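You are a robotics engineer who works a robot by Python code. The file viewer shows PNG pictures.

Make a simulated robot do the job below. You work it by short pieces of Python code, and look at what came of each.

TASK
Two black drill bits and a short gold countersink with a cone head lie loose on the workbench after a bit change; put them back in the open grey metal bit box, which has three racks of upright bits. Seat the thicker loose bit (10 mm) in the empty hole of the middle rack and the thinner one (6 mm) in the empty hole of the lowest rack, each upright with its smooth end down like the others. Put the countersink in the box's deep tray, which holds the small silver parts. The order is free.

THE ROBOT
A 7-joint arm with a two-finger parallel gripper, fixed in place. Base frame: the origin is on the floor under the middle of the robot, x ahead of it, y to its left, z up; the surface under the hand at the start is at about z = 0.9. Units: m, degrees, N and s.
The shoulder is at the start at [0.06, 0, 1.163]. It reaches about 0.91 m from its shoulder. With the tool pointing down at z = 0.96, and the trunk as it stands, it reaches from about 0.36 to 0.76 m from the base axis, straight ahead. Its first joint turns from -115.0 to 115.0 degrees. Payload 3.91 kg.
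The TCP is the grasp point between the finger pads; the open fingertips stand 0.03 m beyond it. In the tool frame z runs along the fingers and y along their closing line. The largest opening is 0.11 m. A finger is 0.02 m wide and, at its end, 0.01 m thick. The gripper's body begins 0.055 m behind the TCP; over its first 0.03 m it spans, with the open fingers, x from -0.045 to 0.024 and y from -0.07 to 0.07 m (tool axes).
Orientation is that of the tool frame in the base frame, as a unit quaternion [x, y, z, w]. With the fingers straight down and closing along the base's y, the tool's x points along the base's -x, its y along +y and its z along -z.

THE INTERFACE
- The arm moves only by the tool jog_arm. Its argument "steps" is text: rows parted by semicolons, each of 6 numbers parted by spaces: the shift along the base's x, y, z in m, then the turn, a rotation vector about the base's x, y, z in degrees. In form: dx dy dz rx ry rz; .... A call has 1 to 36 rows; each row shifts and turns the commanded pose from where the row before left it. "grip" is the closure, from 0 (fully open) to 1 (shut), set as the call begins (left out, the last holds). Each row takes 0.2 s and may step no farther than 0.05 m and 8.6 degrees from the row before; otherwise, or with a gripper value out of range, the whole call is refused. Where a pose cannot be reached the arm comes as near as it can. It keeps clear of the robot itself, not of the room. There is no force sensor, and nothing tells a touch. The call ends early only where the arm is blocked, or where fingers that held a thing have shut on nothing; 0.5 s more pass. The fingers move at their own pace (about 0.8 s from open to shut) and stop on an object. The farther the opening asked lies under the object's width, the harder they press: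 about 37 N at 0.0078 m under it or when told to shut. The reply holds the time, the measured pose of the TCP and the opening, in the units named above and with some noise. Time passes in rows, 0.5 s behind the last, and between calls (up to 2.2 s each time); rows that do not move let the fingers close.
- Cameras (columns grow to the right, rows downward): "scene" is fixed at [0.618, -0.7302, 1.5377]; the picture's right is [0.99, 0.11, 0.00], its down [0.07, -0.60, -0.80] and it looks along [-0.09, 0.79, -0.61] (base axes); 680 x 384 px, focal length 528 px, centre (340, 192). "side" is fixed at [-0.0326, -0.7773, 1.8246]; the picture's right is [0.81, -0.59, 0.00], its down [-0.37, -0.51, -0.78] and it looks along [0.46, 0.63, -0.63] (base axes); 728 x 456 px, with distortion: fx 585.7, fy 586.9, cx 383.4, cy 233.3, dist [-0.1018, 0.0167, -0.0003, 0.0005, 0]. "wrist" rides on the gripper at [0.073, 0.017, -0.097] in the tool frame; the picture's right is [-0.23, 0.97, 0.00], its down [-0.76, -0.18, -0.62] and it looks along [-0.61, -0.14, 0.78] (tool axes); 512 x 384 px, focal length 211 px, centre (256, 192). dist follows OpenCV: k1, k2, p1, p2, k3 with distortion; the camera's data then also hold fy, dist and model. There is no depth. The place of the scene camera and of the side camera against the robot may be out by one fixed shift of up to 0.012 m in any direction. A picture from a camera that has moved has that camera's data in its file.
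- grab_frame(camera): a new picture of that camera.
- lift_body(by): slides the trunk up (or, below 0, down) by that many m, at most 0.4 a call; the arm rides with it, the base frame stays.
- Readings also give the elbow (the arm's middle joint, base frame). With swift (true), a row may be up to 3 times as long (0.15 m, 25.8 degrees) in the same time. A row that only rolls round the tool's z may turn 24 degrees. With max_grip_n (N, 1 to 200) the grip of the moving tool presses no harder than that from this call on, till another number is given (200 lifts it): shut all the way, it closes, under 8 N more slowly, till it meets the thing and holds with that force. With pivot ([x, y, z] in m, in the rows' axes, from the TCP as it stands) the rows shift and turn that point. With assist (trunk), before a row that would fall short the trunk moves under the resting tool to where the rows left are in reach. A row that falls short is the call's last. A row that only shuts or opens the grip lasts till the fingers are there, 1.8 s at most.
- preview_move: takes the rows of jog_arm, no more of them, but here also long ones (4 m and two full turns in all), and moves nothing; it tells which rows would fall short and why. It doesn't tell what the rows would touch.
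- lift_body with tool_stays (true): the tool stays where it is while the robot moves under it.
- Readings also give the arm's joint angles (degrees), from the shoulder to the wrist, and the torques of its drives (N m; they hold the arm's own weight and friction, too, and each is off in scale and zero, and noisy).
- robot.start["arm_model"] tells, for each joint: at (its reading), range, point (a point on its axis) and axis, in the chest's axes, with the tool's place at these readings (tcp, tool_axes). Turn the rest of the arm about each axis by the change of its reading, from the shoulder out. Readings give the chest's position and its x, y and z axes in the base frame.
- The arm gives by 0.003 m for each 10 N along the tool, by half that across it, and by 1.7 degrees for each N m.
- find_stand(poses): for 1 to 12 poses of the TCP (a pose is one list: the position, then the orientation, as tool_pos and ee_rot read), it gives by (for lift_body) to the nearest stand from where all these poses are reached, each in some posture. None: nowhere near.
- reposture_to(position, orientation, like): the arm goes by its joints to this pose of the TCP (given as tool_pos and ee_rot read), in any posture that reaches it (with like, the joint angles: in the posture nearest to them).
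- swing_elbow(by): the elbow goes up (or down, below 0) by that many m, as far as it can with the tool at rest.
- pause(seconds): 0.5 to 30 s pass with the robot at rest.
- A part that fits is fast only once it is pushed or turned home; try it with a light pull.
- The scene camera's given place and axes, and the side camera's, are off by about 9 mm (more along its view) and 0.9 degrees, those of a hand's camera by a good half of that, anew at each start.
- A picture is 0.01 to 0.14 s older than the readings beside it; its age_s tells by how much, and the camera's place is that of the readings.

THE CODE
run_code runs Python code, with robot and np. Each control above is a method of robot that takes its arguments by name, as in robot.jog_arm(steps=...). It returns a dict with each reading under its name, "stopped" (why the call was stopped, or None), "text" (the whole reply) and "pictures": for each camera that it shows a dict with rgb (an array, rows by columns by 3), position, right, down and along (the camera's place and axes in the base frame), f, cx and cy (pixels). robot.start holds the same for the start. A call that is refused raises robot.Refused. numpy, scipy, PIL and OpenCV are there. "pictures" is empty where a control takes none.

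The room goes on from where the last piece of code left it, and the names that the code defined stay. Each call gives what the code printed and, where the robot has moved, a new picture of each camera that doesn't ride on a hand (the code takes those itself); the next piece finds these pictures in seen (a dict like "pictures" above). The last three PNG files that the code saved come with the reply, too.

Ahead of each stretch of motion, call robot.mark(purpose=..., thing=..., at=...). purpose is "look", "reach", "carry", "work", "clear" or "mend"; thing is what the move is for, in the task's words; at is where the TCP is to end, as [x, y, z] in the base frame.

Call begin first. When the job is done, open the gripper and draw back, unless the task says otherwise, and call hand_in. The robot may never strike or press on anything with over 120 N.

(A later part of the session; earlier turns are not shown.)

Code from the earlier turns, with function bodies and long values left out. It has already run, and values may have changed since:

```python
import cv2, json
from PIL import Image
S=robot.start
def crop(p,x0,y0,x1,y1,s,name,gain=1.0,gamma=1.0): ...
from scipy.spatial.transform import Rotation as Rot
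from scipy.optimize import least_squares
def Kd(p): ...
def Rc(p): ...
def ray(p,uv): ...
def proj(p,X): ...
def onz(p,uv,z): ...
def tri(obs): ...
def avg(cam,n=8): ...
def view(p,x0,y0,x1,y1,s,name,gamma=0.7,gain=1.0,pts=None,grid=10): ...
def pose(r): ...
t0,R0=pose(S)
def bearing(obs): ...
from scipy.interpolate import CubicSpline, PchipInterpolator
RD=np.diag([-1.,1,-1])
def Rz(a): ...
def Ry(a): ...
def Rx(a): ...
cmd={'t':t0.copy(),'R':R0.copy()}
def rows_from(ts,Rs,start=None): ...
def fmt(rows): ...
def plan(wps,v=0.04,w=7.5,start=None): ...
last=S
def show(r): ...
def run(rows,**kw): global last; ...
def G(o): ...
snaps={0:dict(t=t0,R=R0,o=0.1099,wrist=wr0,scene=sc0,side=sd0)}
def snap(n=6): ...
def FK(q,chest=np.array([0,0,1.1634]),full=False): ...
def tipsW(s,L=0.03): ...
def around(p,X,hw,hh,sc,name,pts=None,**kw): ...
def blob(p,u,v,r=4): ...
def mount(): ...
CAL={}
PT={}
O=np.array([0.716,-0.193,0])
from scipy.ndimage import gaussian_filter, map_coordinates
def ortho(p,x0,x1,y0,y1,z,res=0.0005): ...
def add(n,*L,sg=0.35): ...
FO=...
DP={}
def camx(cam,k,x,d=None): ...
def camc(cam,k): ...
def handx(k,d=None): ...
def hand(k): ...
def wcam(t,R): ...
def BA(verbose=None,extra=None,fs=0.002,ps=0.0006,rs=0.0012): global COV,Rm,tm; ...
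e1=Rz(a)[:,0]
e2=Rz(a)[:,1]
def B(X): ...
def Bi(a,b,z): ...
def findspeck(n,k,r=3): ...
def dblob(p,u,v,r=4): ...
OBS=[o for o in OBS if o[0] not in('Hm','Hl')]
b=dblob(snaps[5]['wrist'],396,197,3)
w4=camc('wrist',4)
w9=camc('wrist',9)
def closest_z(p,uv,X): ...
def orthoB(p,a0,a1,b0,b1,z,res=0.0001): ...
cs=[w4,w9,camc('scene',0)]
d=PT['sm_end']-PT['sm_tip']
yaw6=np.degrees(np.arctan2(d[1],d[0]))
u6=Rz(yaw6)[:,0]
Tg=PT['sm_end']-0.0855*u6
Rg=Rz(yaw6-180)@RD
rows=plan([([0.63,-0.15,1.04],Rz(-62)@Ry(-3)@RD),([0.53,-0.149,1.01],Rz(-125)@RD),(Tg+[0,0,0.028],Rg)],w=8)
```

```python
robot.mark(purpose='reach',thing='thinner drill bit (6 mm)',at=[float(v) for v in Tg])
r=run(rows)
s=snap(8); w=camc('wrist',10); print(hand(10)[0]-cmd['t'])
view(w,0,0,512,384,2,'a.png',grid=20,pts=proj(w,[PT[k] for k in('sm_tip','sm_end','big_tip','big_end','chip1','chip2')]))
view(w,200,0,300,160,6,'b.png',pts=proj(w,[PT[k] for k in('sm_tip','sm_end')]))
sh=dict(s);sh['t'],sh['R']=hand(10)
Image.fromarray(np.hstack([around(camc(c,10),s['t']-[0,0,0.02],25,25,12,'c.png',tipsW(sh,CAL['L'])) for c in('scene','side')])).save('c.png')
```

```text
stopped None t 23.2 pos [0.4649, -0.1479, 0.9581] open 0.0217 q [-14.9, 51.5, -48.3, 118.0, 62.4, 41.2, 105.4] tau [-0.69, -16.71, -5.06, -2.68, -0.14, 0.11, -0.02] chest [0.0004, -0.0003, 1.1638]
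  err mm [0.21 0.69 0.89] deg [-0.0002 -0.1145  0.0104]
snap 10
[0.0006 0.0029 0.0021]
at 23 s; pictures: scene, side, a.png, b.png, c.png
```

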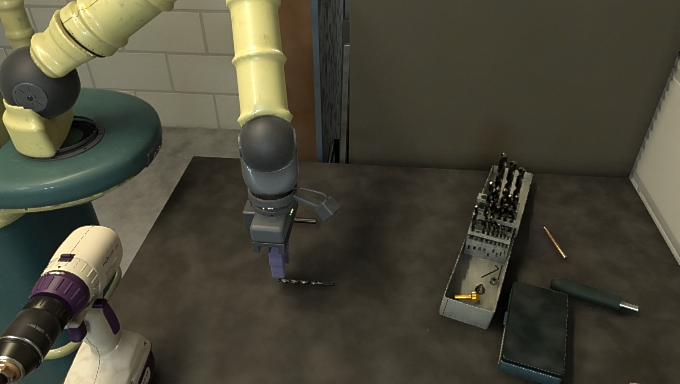

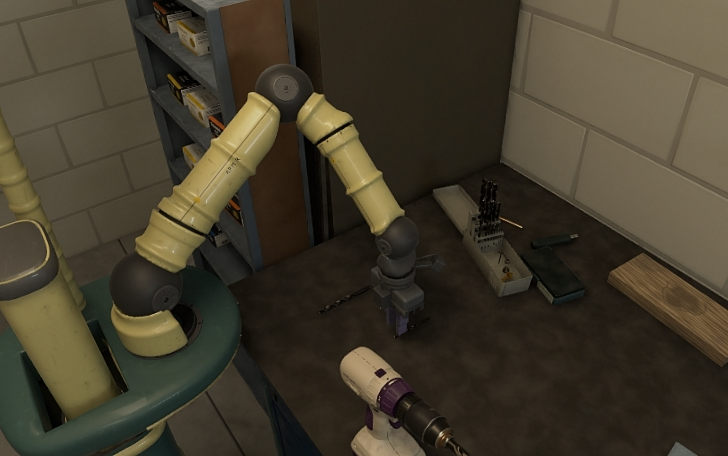

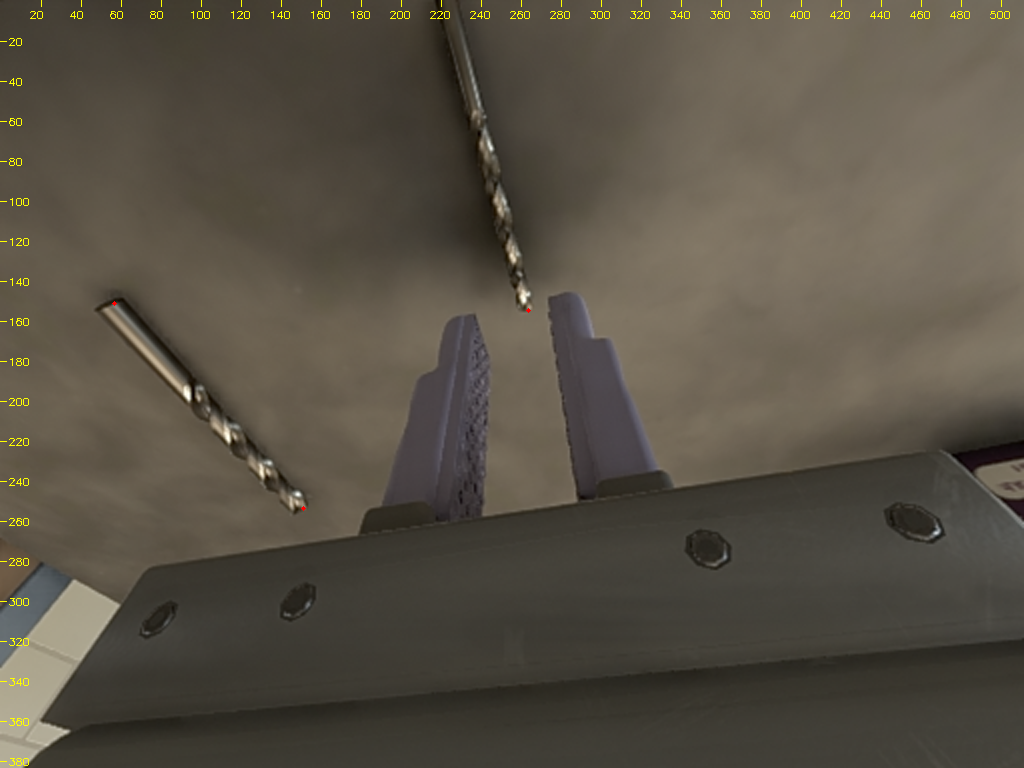

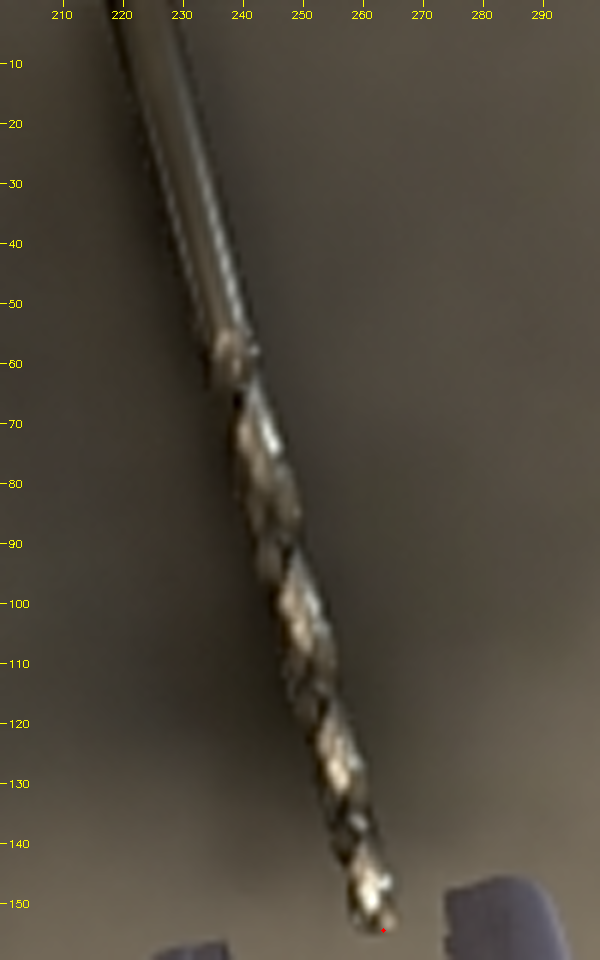

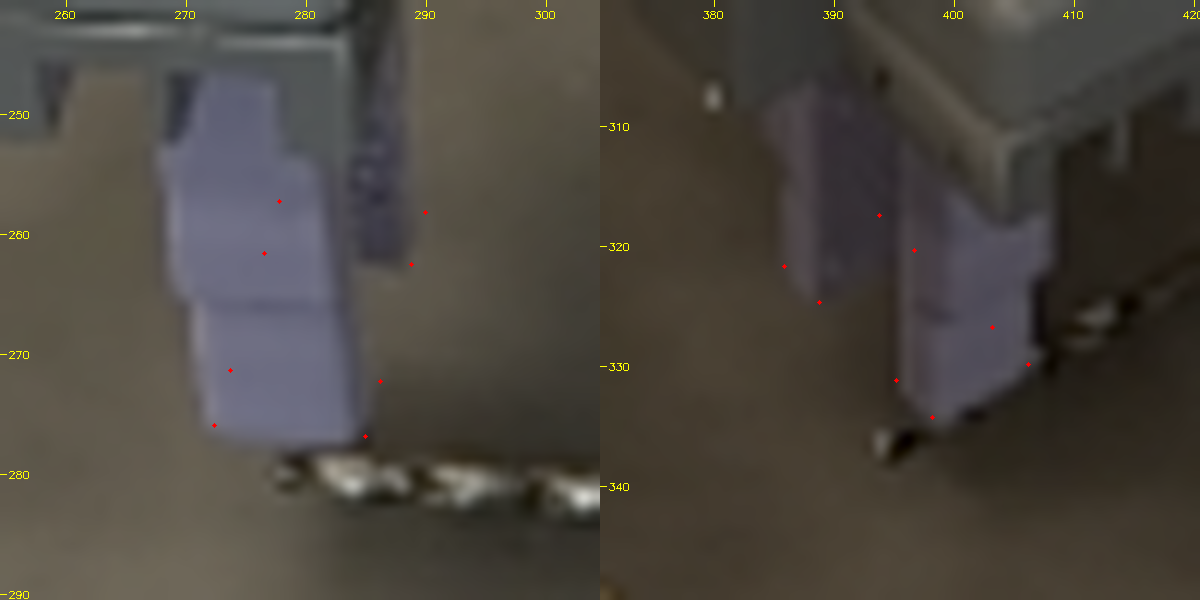

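```python
print(last['elbow'])
tm,Rm=mount(); TM0,RM0=tm.copy(),Rm.copy(); TM0=np.mean([s_['R'].T@(s_['wrist']['position']-s_['t']) for s_ in snaps.values()],0); print(TM0)
def mount(): return TM0,RM0
tm,Rm=mount()
def fuse(s_):
    w=s_['wrist']
    if 'raw' in w: return
    w['raw']=(w['position'].copy(),Rc(w))
    R=Rot.from_matrix([Rc(w),s_['R']@Rm]).mean().as_matrix()
    w['position']=0.35*w['position']+0.65*(s_['t']+R@Rm.T@tm); w['right'],w['down'],w['along']=R.T
for s_ in snaps.values(): fuse(s_)
_snap=snap
def snap(n=6):
    s_=_snap(n); fuse(s_); return s_
add('sm_tip',('w',10,262,154.6),sg=.6)
FO+=[('wrist',10,1,1,0,(273.2,147.9),.6),('wrist',10,1,-1,0,(237.4,156.2),.6),('scene',10,1,-1,0,(288.3,263),.6),('scene',10,-1,1,1,(271.7,276.8),.8),('scene',10,1,1,1,(284.3,277.8),.8),('side',10,-1,-1,0,(388.8,325.3),.8),('side',10,-1,1,1,(398.6,335.6),.8)]
DP.clear()
a=view(snaps[10]['wrist'],40,135,90,185,12,'a.png',grid=5);b=view(snaps[10]['wrist'],120,220,170,270,12,'a.png',grid=5);Image.fromarray(np.hstack([a,b])).save('a.png')
BA(verbose=['sm','big','H'],ps=0.0005,rs=0.001)
w=camc('wrist',10)
for uv in[(222.3,0),(229,25),(235.6,50),(262,154.6)]: print(onz(w,uv,CAL['zt']+0.003))
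```

```text
[0.3781, 0.0553, 1.387]
[ 0.0731  0.0176 -0.0981]
cost 39.03945573489197 n 230
{'scene': array([0.0062, 0.0015, 0.0003, 0.0006, 0.0034, 0.014 , 0.0002]), 'side': array([ 0.0041, -0.0002,  0.0046, -0.0039, -0.0001,  0.0047,  0.0003]), 'wrist': array([-0.0029, -0.0011,  0.0062,  0.0034,  0.0031,  0.0085,  0.0011]), 'L': np.float64(0.026232051644012905), 'do': np.float64(0.0006900647946497949), 'hw': np.float64(0.00974108965828379), 'zt': np.float64(0.9036908641266393), 'rd': np.float64(-0.0003928556105747878)}
touch z 0.9299229157706522 +- 0.0004987995304160516
 d 0 [0.23 0.15 0.26] [-0.   -0.02  0.02] hand-reading [0.67 0.55 0.26] hand-cmd [0.67 0.55 0.26]
 d 1 [-0.08 -0.77 -0.49] [-0.01  0.02 -0.03] hand-reading [-0.06 -0.93 -0.53] hand-cmd [ 0.04  1.47 -0.12]
 d 2 [ 0.13 -0.33 -0.69] [-0.01  0.01 -0.  ] hand-reading [-0.3  -0.2  -0.51] hand-cmd [ 0.2 -0.8 -0.1]
 d 3 [-0.29  0.48  0.5 ] [ 0.02 -0.01  0.01] hand-reading [-0.5   0.9   0.45] hand-cmd [ 0.89 -0.19  0.14]
 d 4 [ 0.24 -0.02 -0.13] [ 0.01 -0.   -0.  ] hand-reading [ 0.5  -0.4  -0.03] hand-cmd [-0.32  0.02  2.24]
 d 5 [ 0.41  0.05 -0.1 ] [ 0.   -0.01  0.02] hand-reading [ 0.38  0.22 -0.39] hand-cmd [1.38 1.27 1.25]
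 d 8 [-0.32 -0.05  0.44] [-0.01  0.01 -0.02] hand-reading [ 0.44 -0.11  0.5 ] hand-cmd [ 0.04 -0.04  0.89]
 d 9 [-0.19  0.51  0.25] [ 0.02 -0.    0.  ] hand-reading [-0.22  0.98  0.28] hand-cmd [1.58 0.58 1.57]
 d 10 [-0.17 -0.07 -0.09] [-0.  0.  0.] hand-reading [-0.04  0.75  0.23] hand-cmd [0.17 1.44 1.12]
Hl [ 0.7771 -0.0656  0.9632] [1.3 0.8 2.4]
Hm [ 0.7776 -0.0424  0.9823] [1.8 1.3 2.6]
Ht [ 0.7857 -0.0234  1.0023] [1.7 1.5 2.5]
big_end [ 0.5002 -0.0003  0.9086] [0.7 0.7 2.2]
big_tip [ 0.369  -0.0001  0.9085] [0.9 1.  2.2]
sm_end [ 0.5503 -0.1498  0.9067] [0.7 0.7 2.2]
sm_tip [ 0.4579 -0.1489  0.9059] [0.5 0.5 2.2]
  res (('scene', 0), 'Hm', array([-1.414 ,  0.0413]))
[ 0.5489 -0.1492  0.9067]
[ 0.5386 -0.1493  0.9067]
[ 0.5271 -0.1494  0.9067]
[ 0.4584 -0.149   0.9067]
at 23 s; pictures: a.png
```

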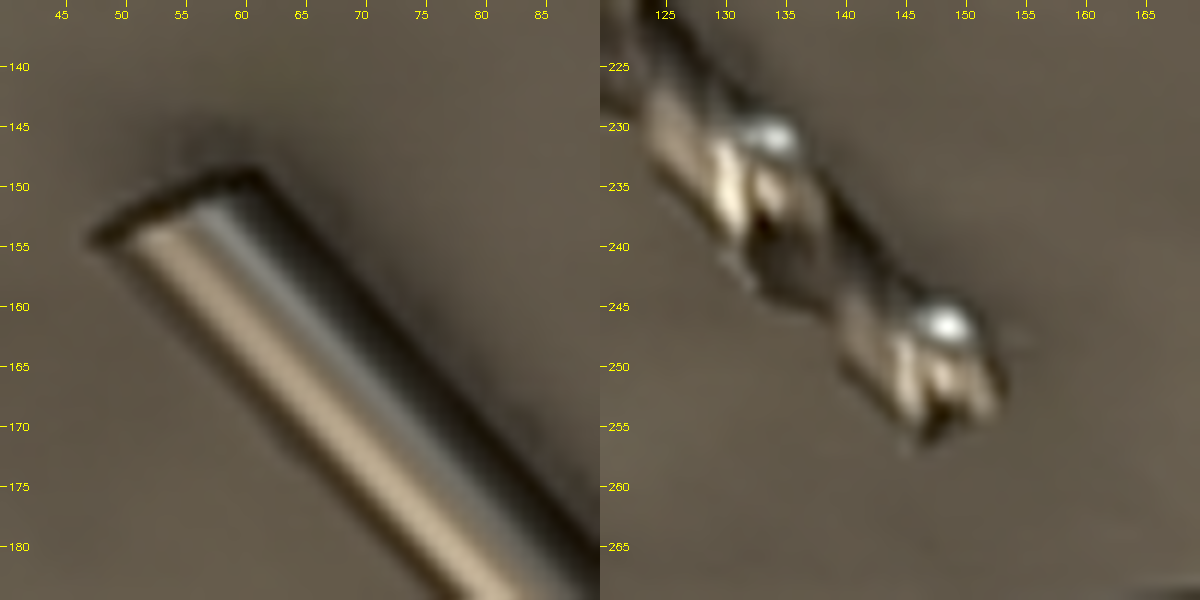

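```python
add('big_end',('w',10,53.7,151.2),sg=.6);add('big_tip',('w',10,150.3,255.7),sg=.7)
Tg=np.array([0.4652,-0.1497,0.9286]);Rg=Rz(-0.35-180)@RD
robot.mark(purpose='reach',thing='thinner drill bit (6 mm)',at=[float(v) for v in Tg])
r=run(plan([(Tg,Rg)],v=0.011))
s=snap(4); print(hand(11)[0])
r=run(np.zeros((1,6)),grip=1.0,max_grip_n=10)
s=snap(6); print(hand(12)[0])
Image.fromarray(np.hstack([view(snaps[k]['wrist'],195,0,295,200,5,'b.png',gamma=0.6) for k in(11,12)])).save('b.png')
Image.fromarray(np.vstack([view(snaps[k]['scene'],260,260,345,300,12,'c.png') for k in(0,12)])).save('c.png')
```

```text
stopped None t 24.3 pos [0.4674, -0.1489, 0.9306] open 0.0217 q [-12.5, 54.4, -44.7, 117.3, 66.2, 38.7, 102.5] tau [-0.1, -15.4, -3.82, -1.75, -0.01, -0.06, -0.08] chest [0.0002, -0.0003, 1.1639]
  err mm [2.19 0.79 2.01] deg [-0.0005 -0.1145 -0.223 ]
snap 11
[ 0.4673 -0.1487  0.9303]
stopped None t 26.1 pos [0.467, -0.149, 0.9306] open 0.0048 q [-12.5, 54.4, -44.7, 117.3, 66.1, 38.7, 102.7] tau [-0.61, -16.82, -4.4, -2.44, -0.11, 0.13, 0.02] chest [0.0002, -0.0004, 1.1638]
  err mm [1.79 0.69 2.01] deg [-0.0005 -0.1145 -0.3376]
snap 12
[ 0.467  -0.1488  0.9303]
at 26 s; pictures: scene, side, b.png, c.png
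```

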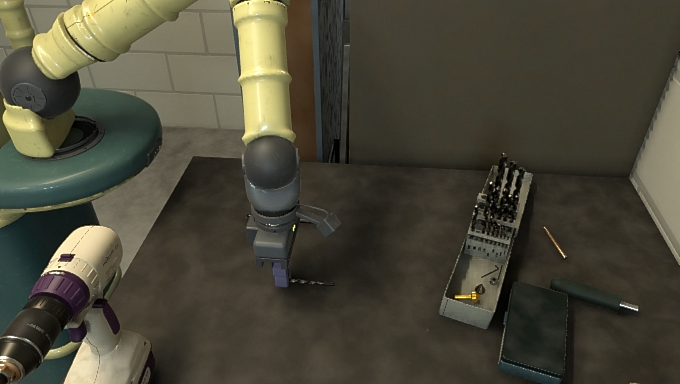

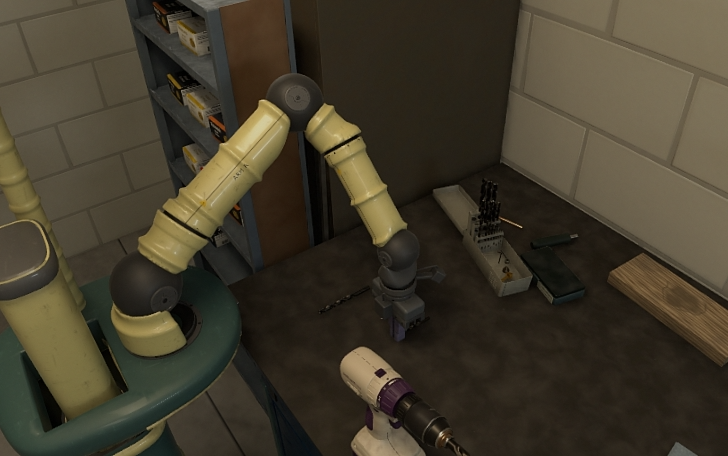

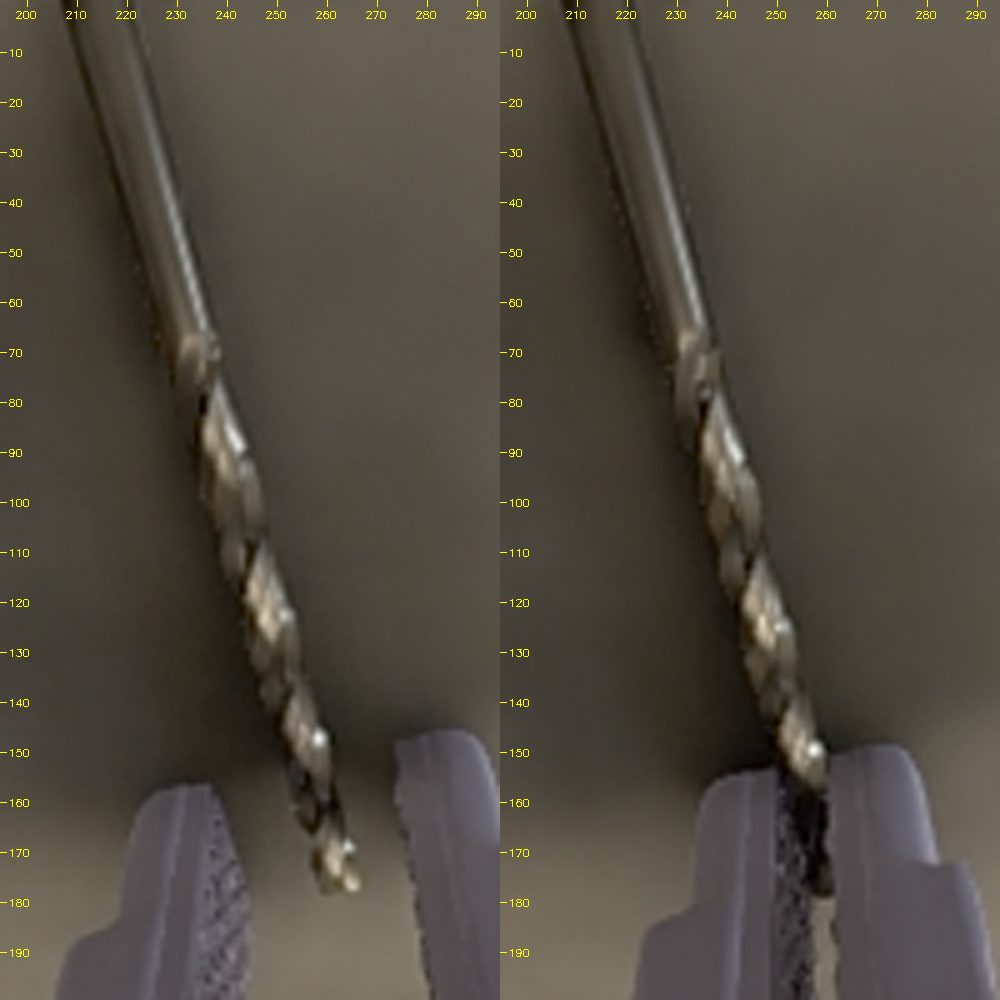

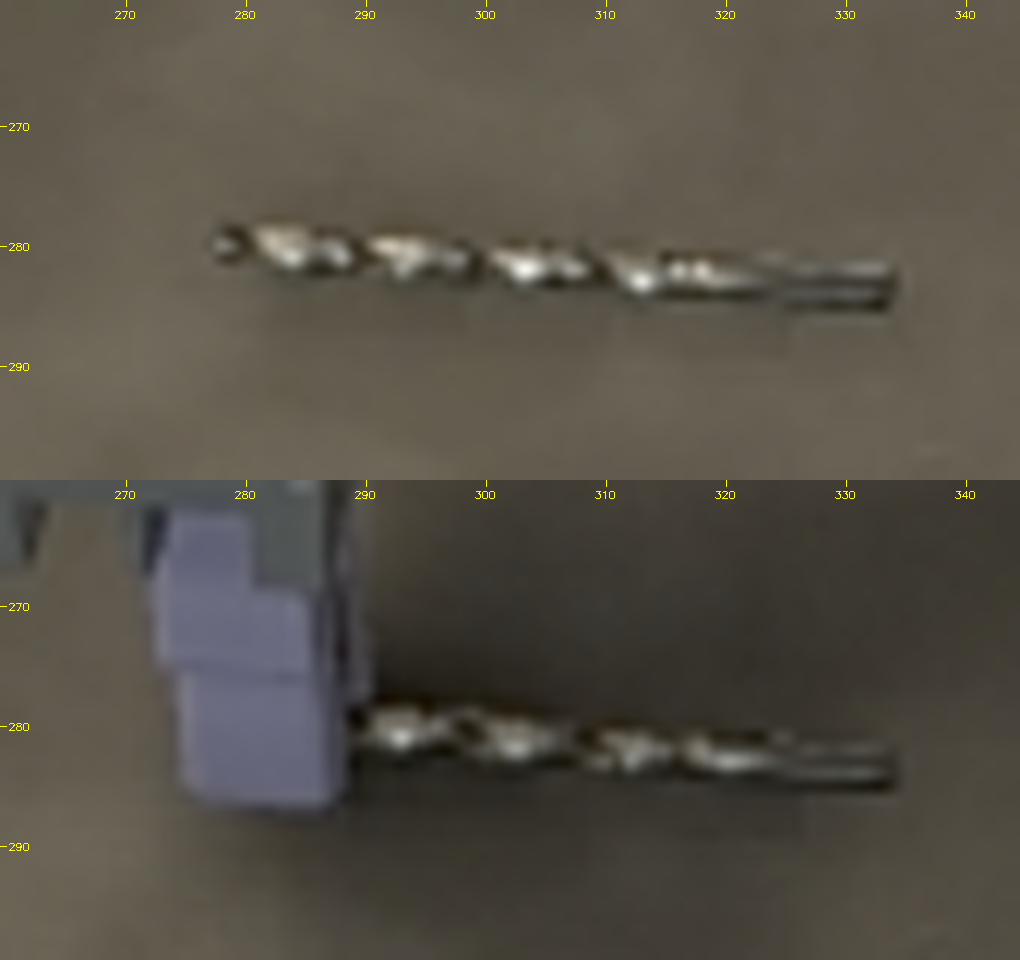

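```python
robot.mark(purpose='carry',thing='thinner drill bit (6 mm)',at=[0.754,-0.069,1.03])
r=run(plan([(cmd['t']+[0,0,0.022],Rg)],v=0.009))
s=snap(6); print(hand(13)[0])
Image.fromarray(np.hstack([view(snaps[k]['wrist'],195,0,295,200,5,'b.png',gamma=0.6) for k in(12,13)])).save('b.png')
Image.fromarray(np.vstack([view(snaps[k]['scene'],260,250,345,290,12,'c.png') for k in(12,13)])).save('c.png')
```

```text
stopped None t 27.5 pos [0.4655, -0.1481, 0.9515] open 0.0048 q [-14.1, 52.1, -47.1, 117.6, 62.9, 40.5, 105.1] tau [-0.77, -17.07, -4.98, -2.5, -0.07, 0.1, 0.0] chest [0.0004, -0.0004, 1.1638]
  err mm [0.29 1.59 0.91] deg [-0.0003 -0.1145 -0.3376]
snap 13
[ 0.4657 -0.1479  0.9509]
at 28 s; pictures: scene, side, b.png, c.png
```

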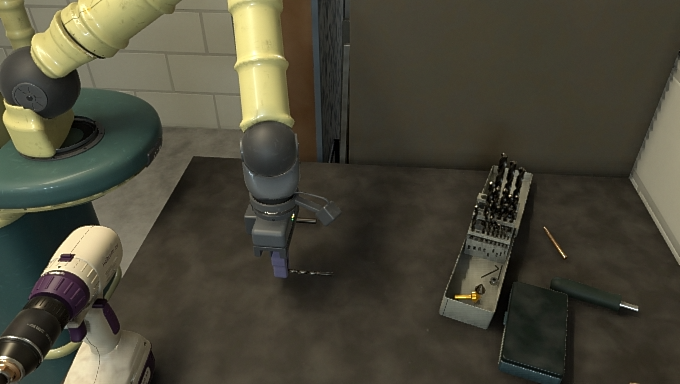

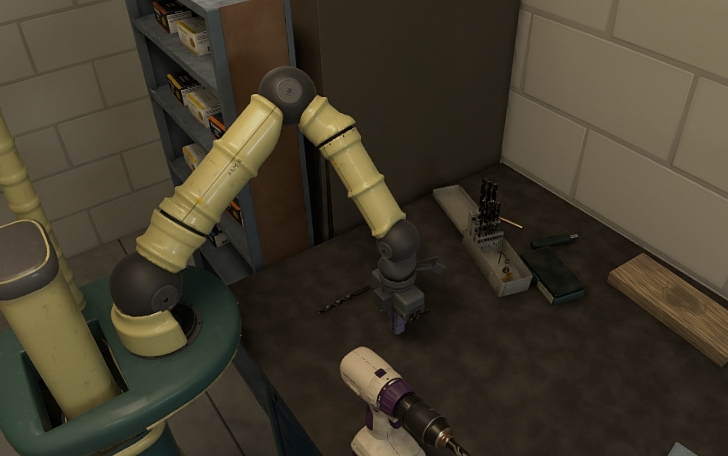

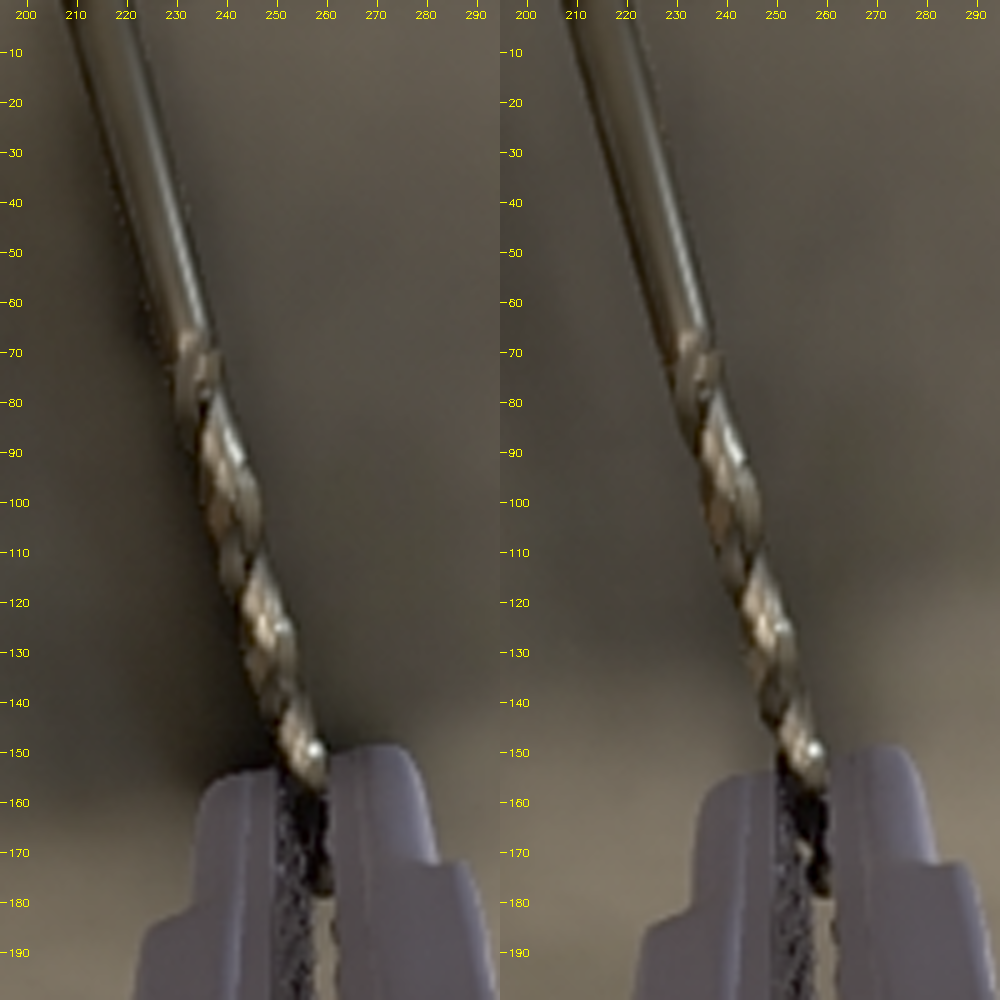

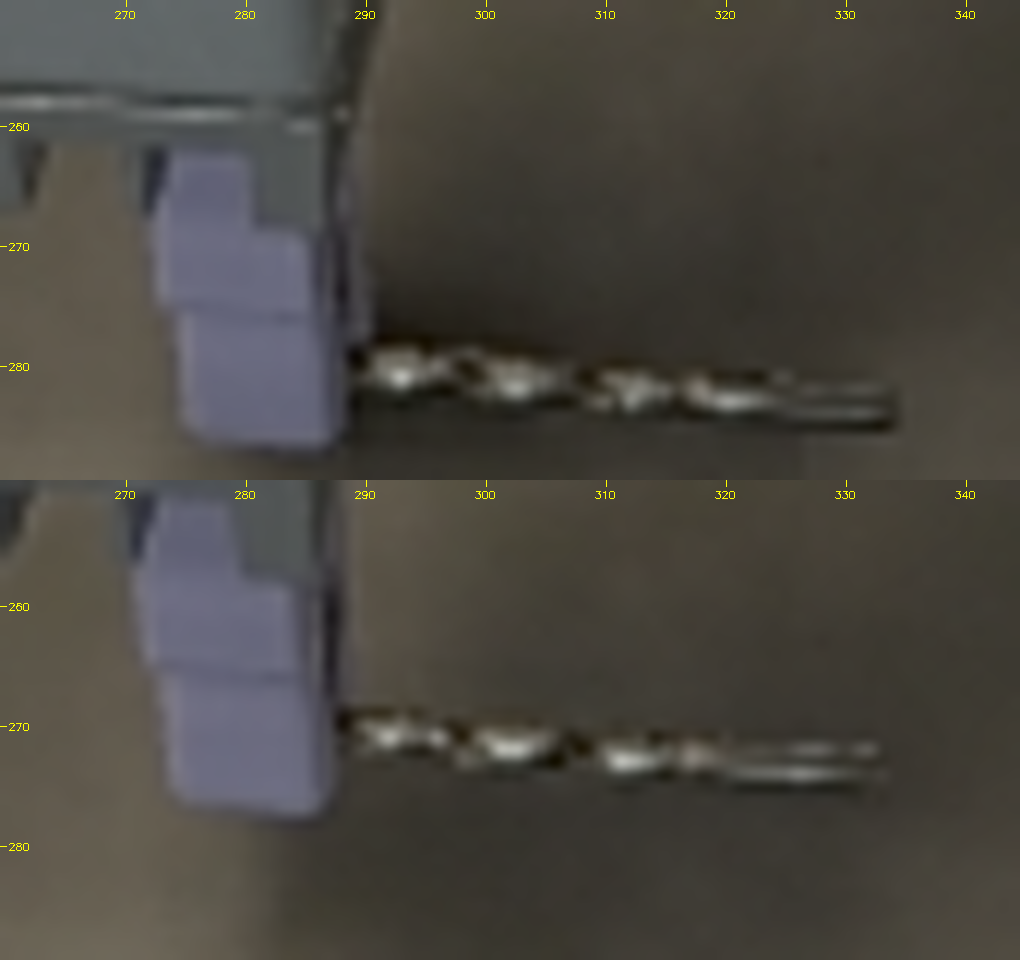

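```python
def JAC(q):
    t,R,p,a=FK(q,full=True); return t,R,np.vstack([np.cross(a,t-p).T,a.T]),p
def sim(q,rows,W=np.ones(7),kn=0.0,qref=None,sub=6,lam=1e-3):
    q=np.array(q,float); t,R=FK(q); out=[]
    for x in rows:
        for j in range(sub):
            t=t+x[:3]/sub; R=Rot.from_rotvec(x[3:]/sub,degrees=True).as_matrix()@R
            for it in range(2):
                a,Bm,J,p=JAC(q); e=np.r_[t-a,Rot.from_matrix(R@Bm.T).as_rotvec()]
                Jw=J*W; Jp=W[:,None]*(Jw.T@np.linalg.inv(Jw@Jw.T+lam**2*np.eye(6)))
                dq=Jp@e
                if kn and it==0: dq+=(np.eye(7)-Jp@J)@(np.radians(qref-q)*kn/sub)
                q+=np.degrees(dq)
        out.append(np.r_[q,p[3]])
    return np.array(out)
st=(snaps[9]['ct'],snaps[9]['cR'])
rA=plan([([0.63,-0.15,1.04],Rz(-62)@Ry(-3)@RD),([0.53,-0.149,1.01],Rz(-125)@RD),(snaps[10]['ct'],snaps[10]['cR'])],w=8,start=st)
print(sim(snaps[9]['r']['joint angles'],rA)[-1],snaps[10]['r']['joint angles'])
rB=plan([([0.2745,0.09,1.155],RD),([0.36,-0.02,1.11],Rz(-6)@RD),([0.46,-0.095,1.05],Rz(-14)@RD)],start=(t0,R0))
print(sim(S['joint angles'],rB)[-1],snaps[1]['r']['joint angles'])
for a,b in[(1,2),(3,4),(4,5),(7,8),(8,9),(10,11),(12,13)]:
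    rC=plan([(snaps[b]['ct'],snaps[b]['cR'])],start=(snaps[a]['ct'],snaps[a]['cR']))
    print(a,b,np.round(sim(snaps[a]['r']['joint angles'],rC)[-1][:7],1),snaps[b]['r']['joint angles'])
def RH(psi,pitch=90,roll=0): return Rz(psi)@Ry(-pitch)@Rz(roll)@RD
wps=[([0.48,-0.146,1.0],RH(0,3,-160)),([0.53,-0.135,1.05],RH(0,15,-115)),([0.59,-0.12,1.09],RH(0,35,-70)),([0.65,-0.10,1.11],RH(0,60,-30)),([0.71,-0.08,1.12],RH(4,90,0))]
rows=plan(wps,w=8); print(len(rows)); print(robot.preview_move(steps=fmt(rows))); print(np.round(sim(last['joint angles'],rows),2))
```

```text
[-15.0105  51.6298 -48.6175 117.38    61.6954  41.7697 106.1632   0.3763
   0.0557   1.3854] [-14.9, 51.5, -48.3, 118.0, 62.4, 41.2, 105.4]
[ -1.032   27.6209 -18.1102 119.6687  14.6023  34.745  -13.2665   0.2718
  -0.0079   1.4914] [-0.5, 27.5, -17.3, 119.8, 13.8, 34.7, -12.6]
1 2 [ 13.9  55.  -18.6  80.7  20.5  47.9  -7.7] [14.4, 55.1, -18.2, 80.3, 20.1, 48.1, -7.2]
3 4 [  7.7  63.2 -17.   51.6  18.6  55.4  -9.1] [7.8, 62.7, -16.1, 52.1, 17.3, 55.0, -8.6]
4 5 [  7.7  64.  -18.9  61.4  19.9  53.5   1.6] [8.0, 64.3, -18.4, 60.7, 19.5, 53.9, 1.9]
7 8 [  9.4  75.6 -16.4  37.3  17.3  58.9  -2.4] [9.7, 75.2, -15.4, 38.0, 16.7, 58.1, -2.6]
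8 9 [  8.4  54.7 -11.   63.8  14.7  51.  -19.1] [7.2, 54.9, -13.5, 63.5, 17.2, 51.4, -20.5]
10 11 [-12.6  54.4 -44.8 117.6  66.5  38.6 101.9] [-12.5, 54.4, -44.7, 117.3, 66.2, 38.7, 102.5]
12 13 [-14.1  52.2 -47.3 117.5  62.9  40.7 105.1] [-14.1, 52.1, -47.1, 117.6, 62.9, 40.5, 105.1]
26
{'stopped': None, 'text': 'every row is in reach', 'every row is in reach': '', 'pictures': {}}
[[-14.47  50.41 -47.47 117.59  61.17  40.57 102.4    0.37   0.05   1.39]
 [-14.96  47.71 -47.88 117.33  58.3   40.78  97.86   0.36   0.05   1.41]
 [-15.07  45.07 -47.67 116.72  55.48  40.86  92.22   0.35   0.05   1.42]
 [-15.01  42.72 -46.6  116.67  54.17  39.05  85.73   0.34   0.05   1.43]
 [-14.51  40.61 -44.99 116.5   53.26  37.1   78.92   0.33   0.04   1.44]
 [-13.52  38.75 -42.9  116.15  52.63  35.24  71.82   0.32   0.04   1.45]
 [-12.08  37.09 -40.4  115.66  52.23  33.58  64.42   0.32   0.03   1.46]
 [-10.25  35.61 -37.59 115.02  51.98  32.2   56.78   0.31   0.02   1.46]
 [ -8.53  34.09 -34.63 114.77  52.16  29.94  48.99   0.3    0.02   1.47]
 [ -6.76  32.34 -31.05 115.27  53.34  25.73  40.6    0.3    0.01   1.47]
 [ -3.85  30.72 -26.3  115.67  55.23  21.58  31.15   0.29  -0.     1.48]
 [  0.54  29.3  -19.98 115.94  58.07  17.46  20.35   0.28  -0.01   1.49]
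 [  6.89  28.26 -11.54 116.07  62.07  13.3    7.81   0.27  -0.03   1.49]
 [ 15.96  27.94   0.07 116.05  67.35   8.77  -6.82   0.27  -0.06   1.49]
 [ 34.39  30.16  24.61 116.56  70.72  -2.94 -21.81   0.25  -0.11   1.48]
 [ 45.17  34.51  40.58 117.53  56.61 -13.58 -18.62   0.25  -0.16   1.47]
 [ 48.83  37.72  46.93 118.3   45.9  -20.01 -17.61   0.25  -0.18   1.46]
 [ 50.65  40.59  50.51 118.79  36.83 -25.04 -18.25   0.25  -0.19   1.44]
 [ 51.62  43.3   52.62 118.92  28.51 -29.09 -19.89   0.26  -0.2    1.43]
 [ 52.17  45.96  53.86 118.64  20.54 -32.26 -22.19   0.26  -0.21   1.42]
 [ 51.56  48.95  54.31 118.88  13.15 -39.14 -23.94   0.27  -0.22   1.4 ]
 [ 50.54  51.88  53.86 118.47   5.84 -45.27 -26.13   0.29  -0.23   1.39]
 [ 49.34  54.78  52.86 117.33  -1.54 -50.5  -28.61   0.3   -0.23   1.37]
 [ 48.04  57.63  51.52 115.41  -9.05 -54.8  -31.18   0.31  -0.23   1.35]
 [ 47.03  59.73  50.37 113.44 -14.78 -57.44 -33.02   0.32  -0.23   1.34]
 [ 46.48  60.83  49.72 112.21 -17.86 -58.65 -33.94   0.32  -0.23   1.33]]
at 28 s; pictures: scene, side
```

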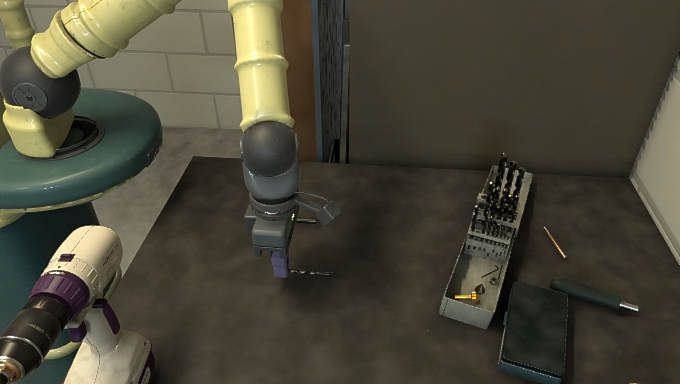

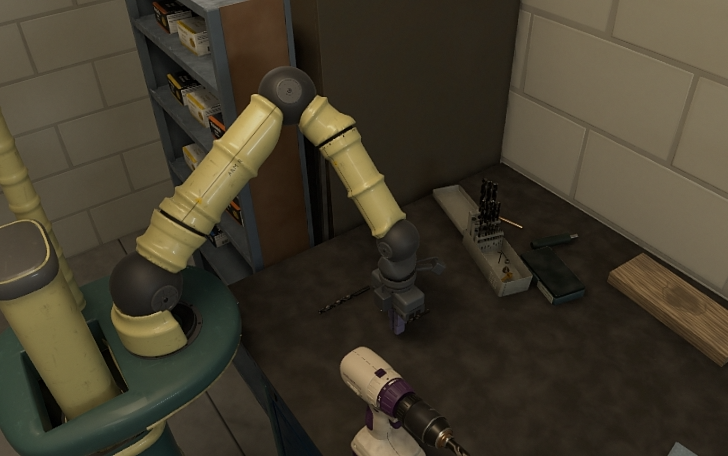

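```python
def IK(t,R,q0,wq=None):
    q0=np.array(q0,float); wq=np.array([.2,.05,1,.05,.05,.05,.05]) if wq is None else wq
    def f(q):
        a,Bm=FK(q); return np.r_[(a-t)*1000,Rot.from_matrix(R@Bm.T).as_rotvec()*300,(q-q0)*wq*0.01]
    return least_squares(f,q0).x
H12=hand(12); bitE=H12[1].T@(PT['sm_end']-H12[0]); print('bit end in tool',bitE)
RI=RH(-5); Hb=B(PT['Hl'])
T1=Bi(Hb[0],0.113,0.982)-RI@np.array([bitE[0],0,bitE[2]]); print(T1)
def ease(n):
    wt=np.ones(n); wt[0]=0.45;wt[1]=0.8;wt[-1]=0.35;wt[-2]=0.7; return np.cumsum(wt)/wt.sum()
def jpath(T,R,qg,posf,n,start=None,q0=None,pw=np.ones(7)):
    t_,R_=(cmd['t'],cmd['R']) if start is None else start
    q0=IK(t_,R_,last['joint angles'] if q0 is None else q0,np.ones(7)); q1=IK(T,R,qg)
    us=ease(n); Rs=[FK(q0+(q1-q0)*u**pw)[1] for u in us]; Rs=[Rot.from_matrix(x).as_matrix() for x in Rs]; Rs[-1]=R
    return rows_from([posf(u) for u in us],Rs,(t_,R_)),q0,q1,[posf(u) for u in us],Rs
pf=PchipInterpolator([0,0.25,0.55,0.8,1],[cmd['t'],[0.51,-0.143,1.015],[0.60,-0.125,1.066],[0.68,-0.105,1.076],T1])
for j3 in(-25,-10,5):
    rows,qa,qb,Ts,Rs=jpath(T1,RI,[5,45,j3,100,0,-50,0],pf,27)
    o=sim(qa,rows); print(j3,np.round(qb),np.round(o[-1],2),'maxrot',np.linalg.norm(rows[:,3:],axis=1).max(),'max dq',np.abs(np.diff(o[:,:7],axis=0)).max(0).round(1),'elbow y',o[:,8].min(),o[:,8].max())
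rows,qa,qb,Ts,Rs=jpath(T1,RI,[5,45,-10,100,0,-50,0],pf,27)
o=sim(qa,rows)
for i in range(0,27,2): print(np.round(o[i][:7]),np.round(Ts[i]+Rs[i]@bitE,3),np.round(Ts[i]+Rs[i]@[0.1,0.017,-0.11],3))
print(robot.preview_move(steps=fmt(rows))['text'])
```

```text
bit end in tool [0.0833 0.0001 0.0236]
[ 0.7455 -0.0892  1.0653]
-25 [ -9.  60. -25. 103.   1. -71.  21.] [-29.32  77.02 -58.53 103.39   8.45 -67.93  53.83   0.41   0.16   1.23] maxrot 7.424663341498581 max dq [3.3 3.4 2.  2.8 3.3 5.8 2.9] elbow y 0.05844275807055053 0.18131680528686767
-10 [  1.  57. -10. 103.  -2. -71.   9.] [-24.8   71.   -49.76 103.39   6.48 -69.11  44.22   0.41   0.13   1.27] maxrot 7.60878786518502 max dq [2.9 3.7 1.8 2.8 3.4 6.1 3.5] elbow y 0.05757352047257427 0.14880489001395425
5 [ 12.  57.   5. 103.  -4. -70.  -2.] [-18.62  65.34 -39.31 103.4    4.15 -70.02  33.82   0.41   0.09   1.3 ] maxrot 7.829691055011897 max dq [2.6 3.9 2.8 2.8 3.9 6.5 4.1] elbow y 0.05681518754637771 0.12281007391752326
[-15.  52. -48. 117.  61.  40. 104.] [ 0.551 -0.147  0.932] [ 0.569 -0.159  1.066]
[-21.  51. -51. 117.  55.  36. 101.] [ 0.559 -0.131  0.949] [ 0.58  -0.124  1.083]
[-26.  50. -54. 116.  49.  32.  96.] [ 0.567 -0.115  0.965] [ 0.586 -0.086  1.097]
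[-30.  50. -55. 116.  44.  27.  90.] [ 0.574 -0.1    0.978] [ 0.587 -0.052  1.104]
[-33.  49. -56. 116.  39.  21.  83.] [ 0.583 -0.087  0.987] [ 0.583 -0.022  1.106]
[-35.  48. -55. 116.  34.  14.  76.] [ 0.594 -0.078  0.996] [0.579 0.    1.106]
[-35.  47. -53. 116.  29.   5.  69.] [ 0.607 -0.072  1.001] [0.573 0.014 1.099]
[-34.  47. -50. 116.  23.  -6.  64.] [ 0.621 -0.071  1.001] [0.566 0.019 1.086]
[-32.  47. -47. 116.  17. -17.  59.] [ 0.637 -0.072  0.998] [0.562 0.016 1.069]
[-30.  50. -46. 116.  10. -29.  56.] [ 0.659 -0.076  0.996] [0.564 0.005 1.05 ]
[-29.  54. -46. 115.   6. -41.  53.] [ 0.685 -0.081  0.993] [ 0.573 -0.011  1.029]
[-28.  60. -48. 112.   4. -53.  50.] [ 0.715 -0.086  0.989] [ 0.592 -0.031  1.005]
[-26.  67. -49. 107.   5. -64.  46.] [ 0.75  -0.09   0.984] [ 0.619 -0.052  0.979]
[-25.  71. -50. 103.   6. -69.  44.] [ 0.769 -0.091  0.982] [ 0.637 -0.063  0.965]
every row is in reach
at 28 s; pictures: scene, side
```

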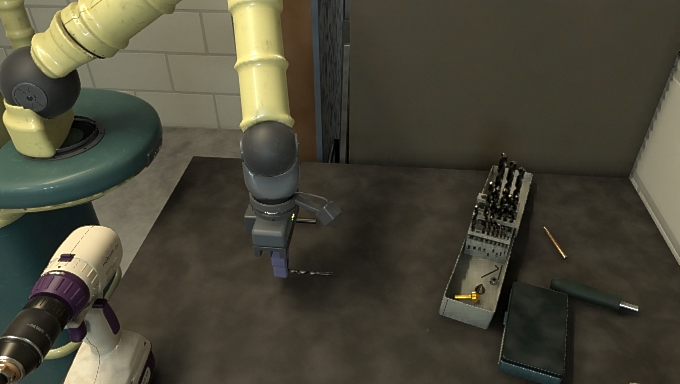

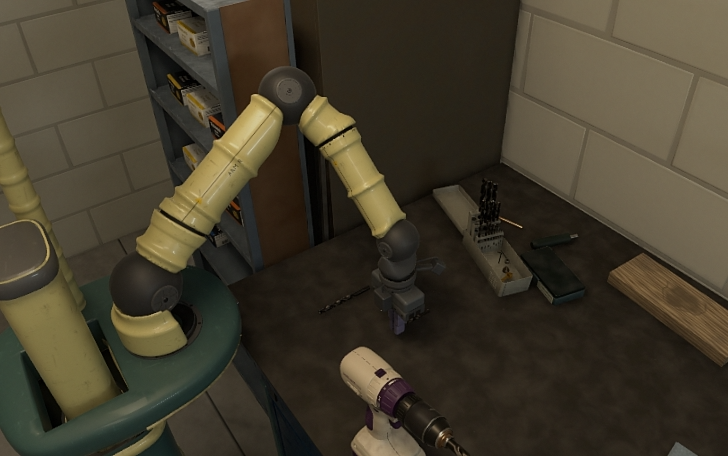

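```python
def fam(pf,psi,roll0,p,lean,n,k=1.0,pitch=90):
    us=ease(n); us[-1]=1
    Rs=[Rz(psi*u)@Rx(lean*np.sin(np.pi*u))@Ry(-pitch*u**p)@Rz(roll0*(1-u)**k)@RD for u in us]
    return [pf(u) for u in us],Rs
for p in(1.3,1.8):
  for lean in(-25,-18,-12,-6):
    Ts,Rs=fam(pf,-5,-180.35,p,lean,28); rows=rows_from(Ts,Rs); o=sim(qa,rows,sub=3)
    print(p,lean,np.round(o[-1][:7]),'rot',np.linalg.norm(rows[:,3:],axis=1).max().round(1),'dq',np.abs(np.diff(o[:,:7],axis=0)).max(0).round(1),'len',np.linalg.norm(np.diff(o[:,:7],axis=0),axis=1).sum().round(),'ey',o[:,8].min().round(2),o[:,8].max().round(2))
```

```text
1.3 -25 [ -4.  58. -18. 103.  -0. -71.  15.] rot 8.1 dq [2.1 3.3 3.9 2.8 5.6 5.2 5.9] len 190.0 ey -0.01 0.07
1.3 -18 [  6.  57.  -3. 103.  -3. -70.   4.] rot 7.8 dq [4.9 3.1 7.1 2.8 6.3 5.4 7.1] len 211.0 ey -0.06 0.06
1.3 -12 [ 17.  57.  12. 103.  -6. -69.  -8.] rot 7.7 dq [ 8.9  2.8 11.9  2.8  7.8  6.6  9.1] len 240.0 ey -0.12 0.05
1.3 -6 [ -31.   81.  -63.  103.  189.   67. -121.] rot 7.6 dq [ 9.2  4.5 11.3  2.8 23.8  6.6 31.3] len 326.0 ey -0.06 0.17
1.8 -25 [ -7.  59. -22. 103.   0. -71.  18.] rot 7.6 dq [3.5 3.9 4.6 2.6 5.2 7.1 4.5] len 187.0 ey 0.01 0.11
1.8 -18 [  3.  57.  -8. 103.  -2. -70.   8.] rot 7.5 dq [4.7 3.7 6.5 2.6 5.8 7.1 5.3] len 200.0 ey -0.04 0.08
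1.8 -12 [ 13.  57.   6. 103.  -5. -70.  -3.] rot 8.0 dq [6.5 3.5 8.9 2.6 6.5 7.  6.5] len 218.0 ey -0.09 0.07
1.8 -6 [ 24.  59.  22. 103.  -7. -69. -16.] rot 8.5 dq [ 9.1  3.2 12.5  2.5  7.8  7.3  9. ] len 245.0 ey -0.15 0.05
at 28 s; pictures: none, as the robot has not moved
```

```python
Ts,Rs=fam(pf,-5,-180.35,1.5,-19,27); rows=rows_from(Ts,Rs); o=sim(qa,rows); print(np.round(o[-1],2))
E=np.array([t+R@bitE for t,R in zip(Ts,Rs)]); C=np.array([t+R@[0.1,0.017,-0.11] for t,R in zip(Ts,Rs)]); print(E[::3],C[:,2].min())
pv=robot.preview_move(steps=fmt(rows))['text'];print(pv)
chk=avg('wrist',3); print('change since lift',np.abs(chk['rgb']-snaps[13]['wrist']['rgb'])[0:180,205:265].mean())
if 'every row' in pv and E[:,2].min()>0.925 and E[E[:,0]>0.70,2].min()>0.97:
    robot.mark(purpose='carry',thing='thinner drill bit (6 mm)',at=[float(v) for v in T1])
    r=run(rows); s=snap(12); print(hand(14)[0]-cmd['t'],last['elbow'])
    H=hand(14); pts=[H[0]+H[1]@bitE,PT['Hl'],PT['Hm'],PT['top65'],PT['m_fl'],PT['m_bl'],PT['t_fl'],PT['t_bl'],PT['b1'],PT['top95']]
    view(s['wrist'],0,0,512,384,2,'a.png',grid=20,pts=proj(camc('wrist',14),pts),gamma=0.6)
    sh=dict(s);sh['t'],sh['R']=H
    Image.fromarray(np.hstack([around(camc(c,14),PT['Hl']+[-0.01,-0.02,0.05],35,45,9,'b.png',np.vstack([tipsW(sh,CAL['L']),pts[:2]]),gamma=0.6) for c in('scene','side')])).save('b.png')
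```

```text
[  1.56  57.2   -9.59 103.4   -1.87 -70.5    8.67   0.41  -0.02   1.34]
[[ 0.5508 -0.146   0.9325]
 [ 0.5638 -0.1183  0.9645]
 [ 0.5737 -0.0908  0.9897]
 [ 0.5837 -0.0694  1.0066]
 [ 0.5979 -0.0575  1.0153]
 [ 0.6164 -0.0567  1.0115]
 [ 0.6465 -0.0632  1.0033]
 [ 0.6913 -0.074   0.9935]
 [ 0.7478 -0.0864  0.9841]] 0.96529717748607
every row is in reach
change since lift 1.0584259
stopped None t 33.2 pos [0.7472, -0.0891, 1.0655] open 0.0048 q [2.2, 57.0, -8.6, 103.2, -2.0, -70.2, 7.7] tau [-0.88, -21.22, -1.41, -3.79, 0.13, -1.09, -0.02] chest [-0.0003, 0.0006, 1.1623]
  err mm [1.74 0.06 0.18] deg [-0.2431  0.0107  0.0526]
snap 14
[0.0021 0.0003 0.0005] [0.4062, -0.0206, 1.3422]
at 33 s; pictures: scene, side, a.png, b.png
```

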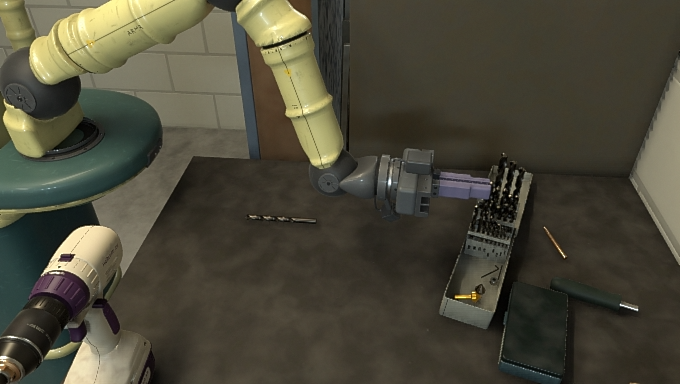

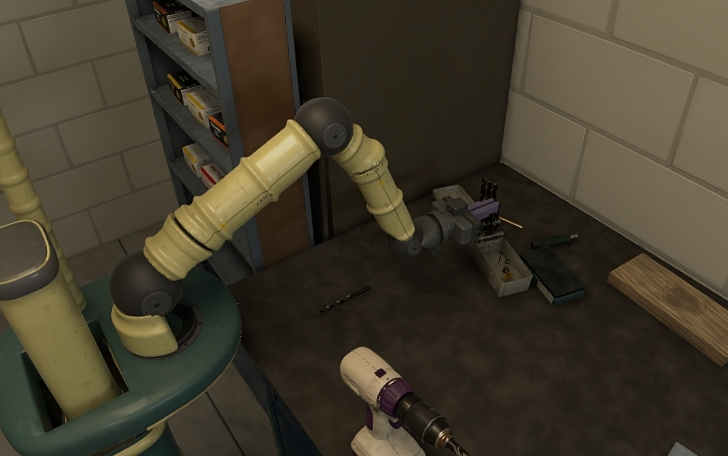

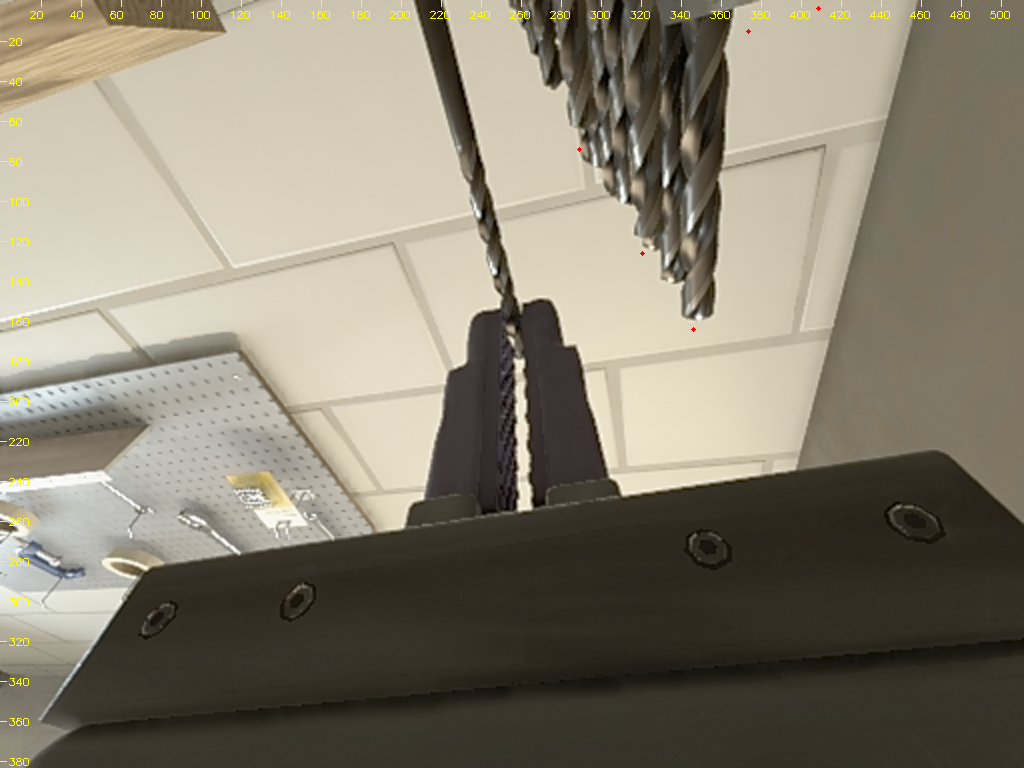

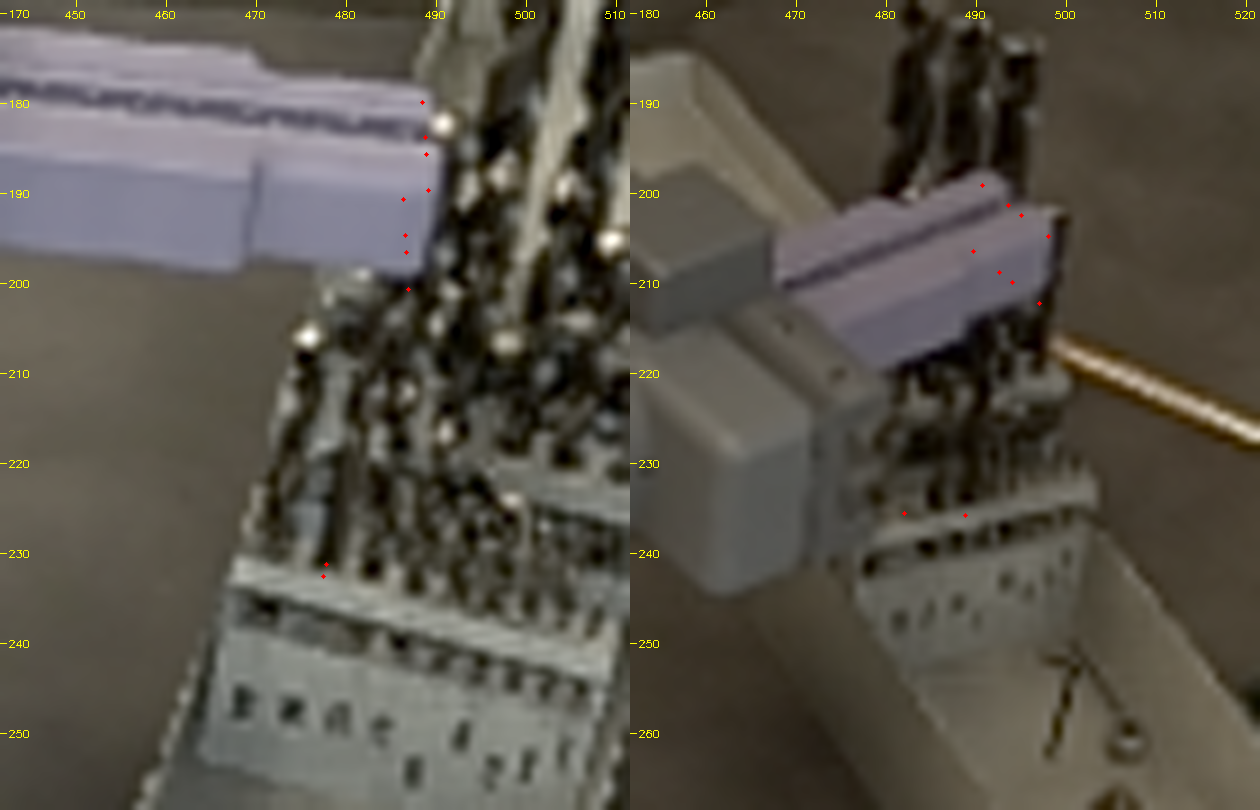

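```python
view(s['wrist'],245,0,420,170,6,'a.png',grid=10,gamma=0.7)
Image.fromarray(np.hstack([view(s['scene'],462,170,502,210,15,'b.png',grid=5),view(s['side'],470,188,510,228,15,'b.png',grid=5,gamma=0.6)])).save('b.png')
```

```text
at 33 s; pictures: a.png, b.png
```

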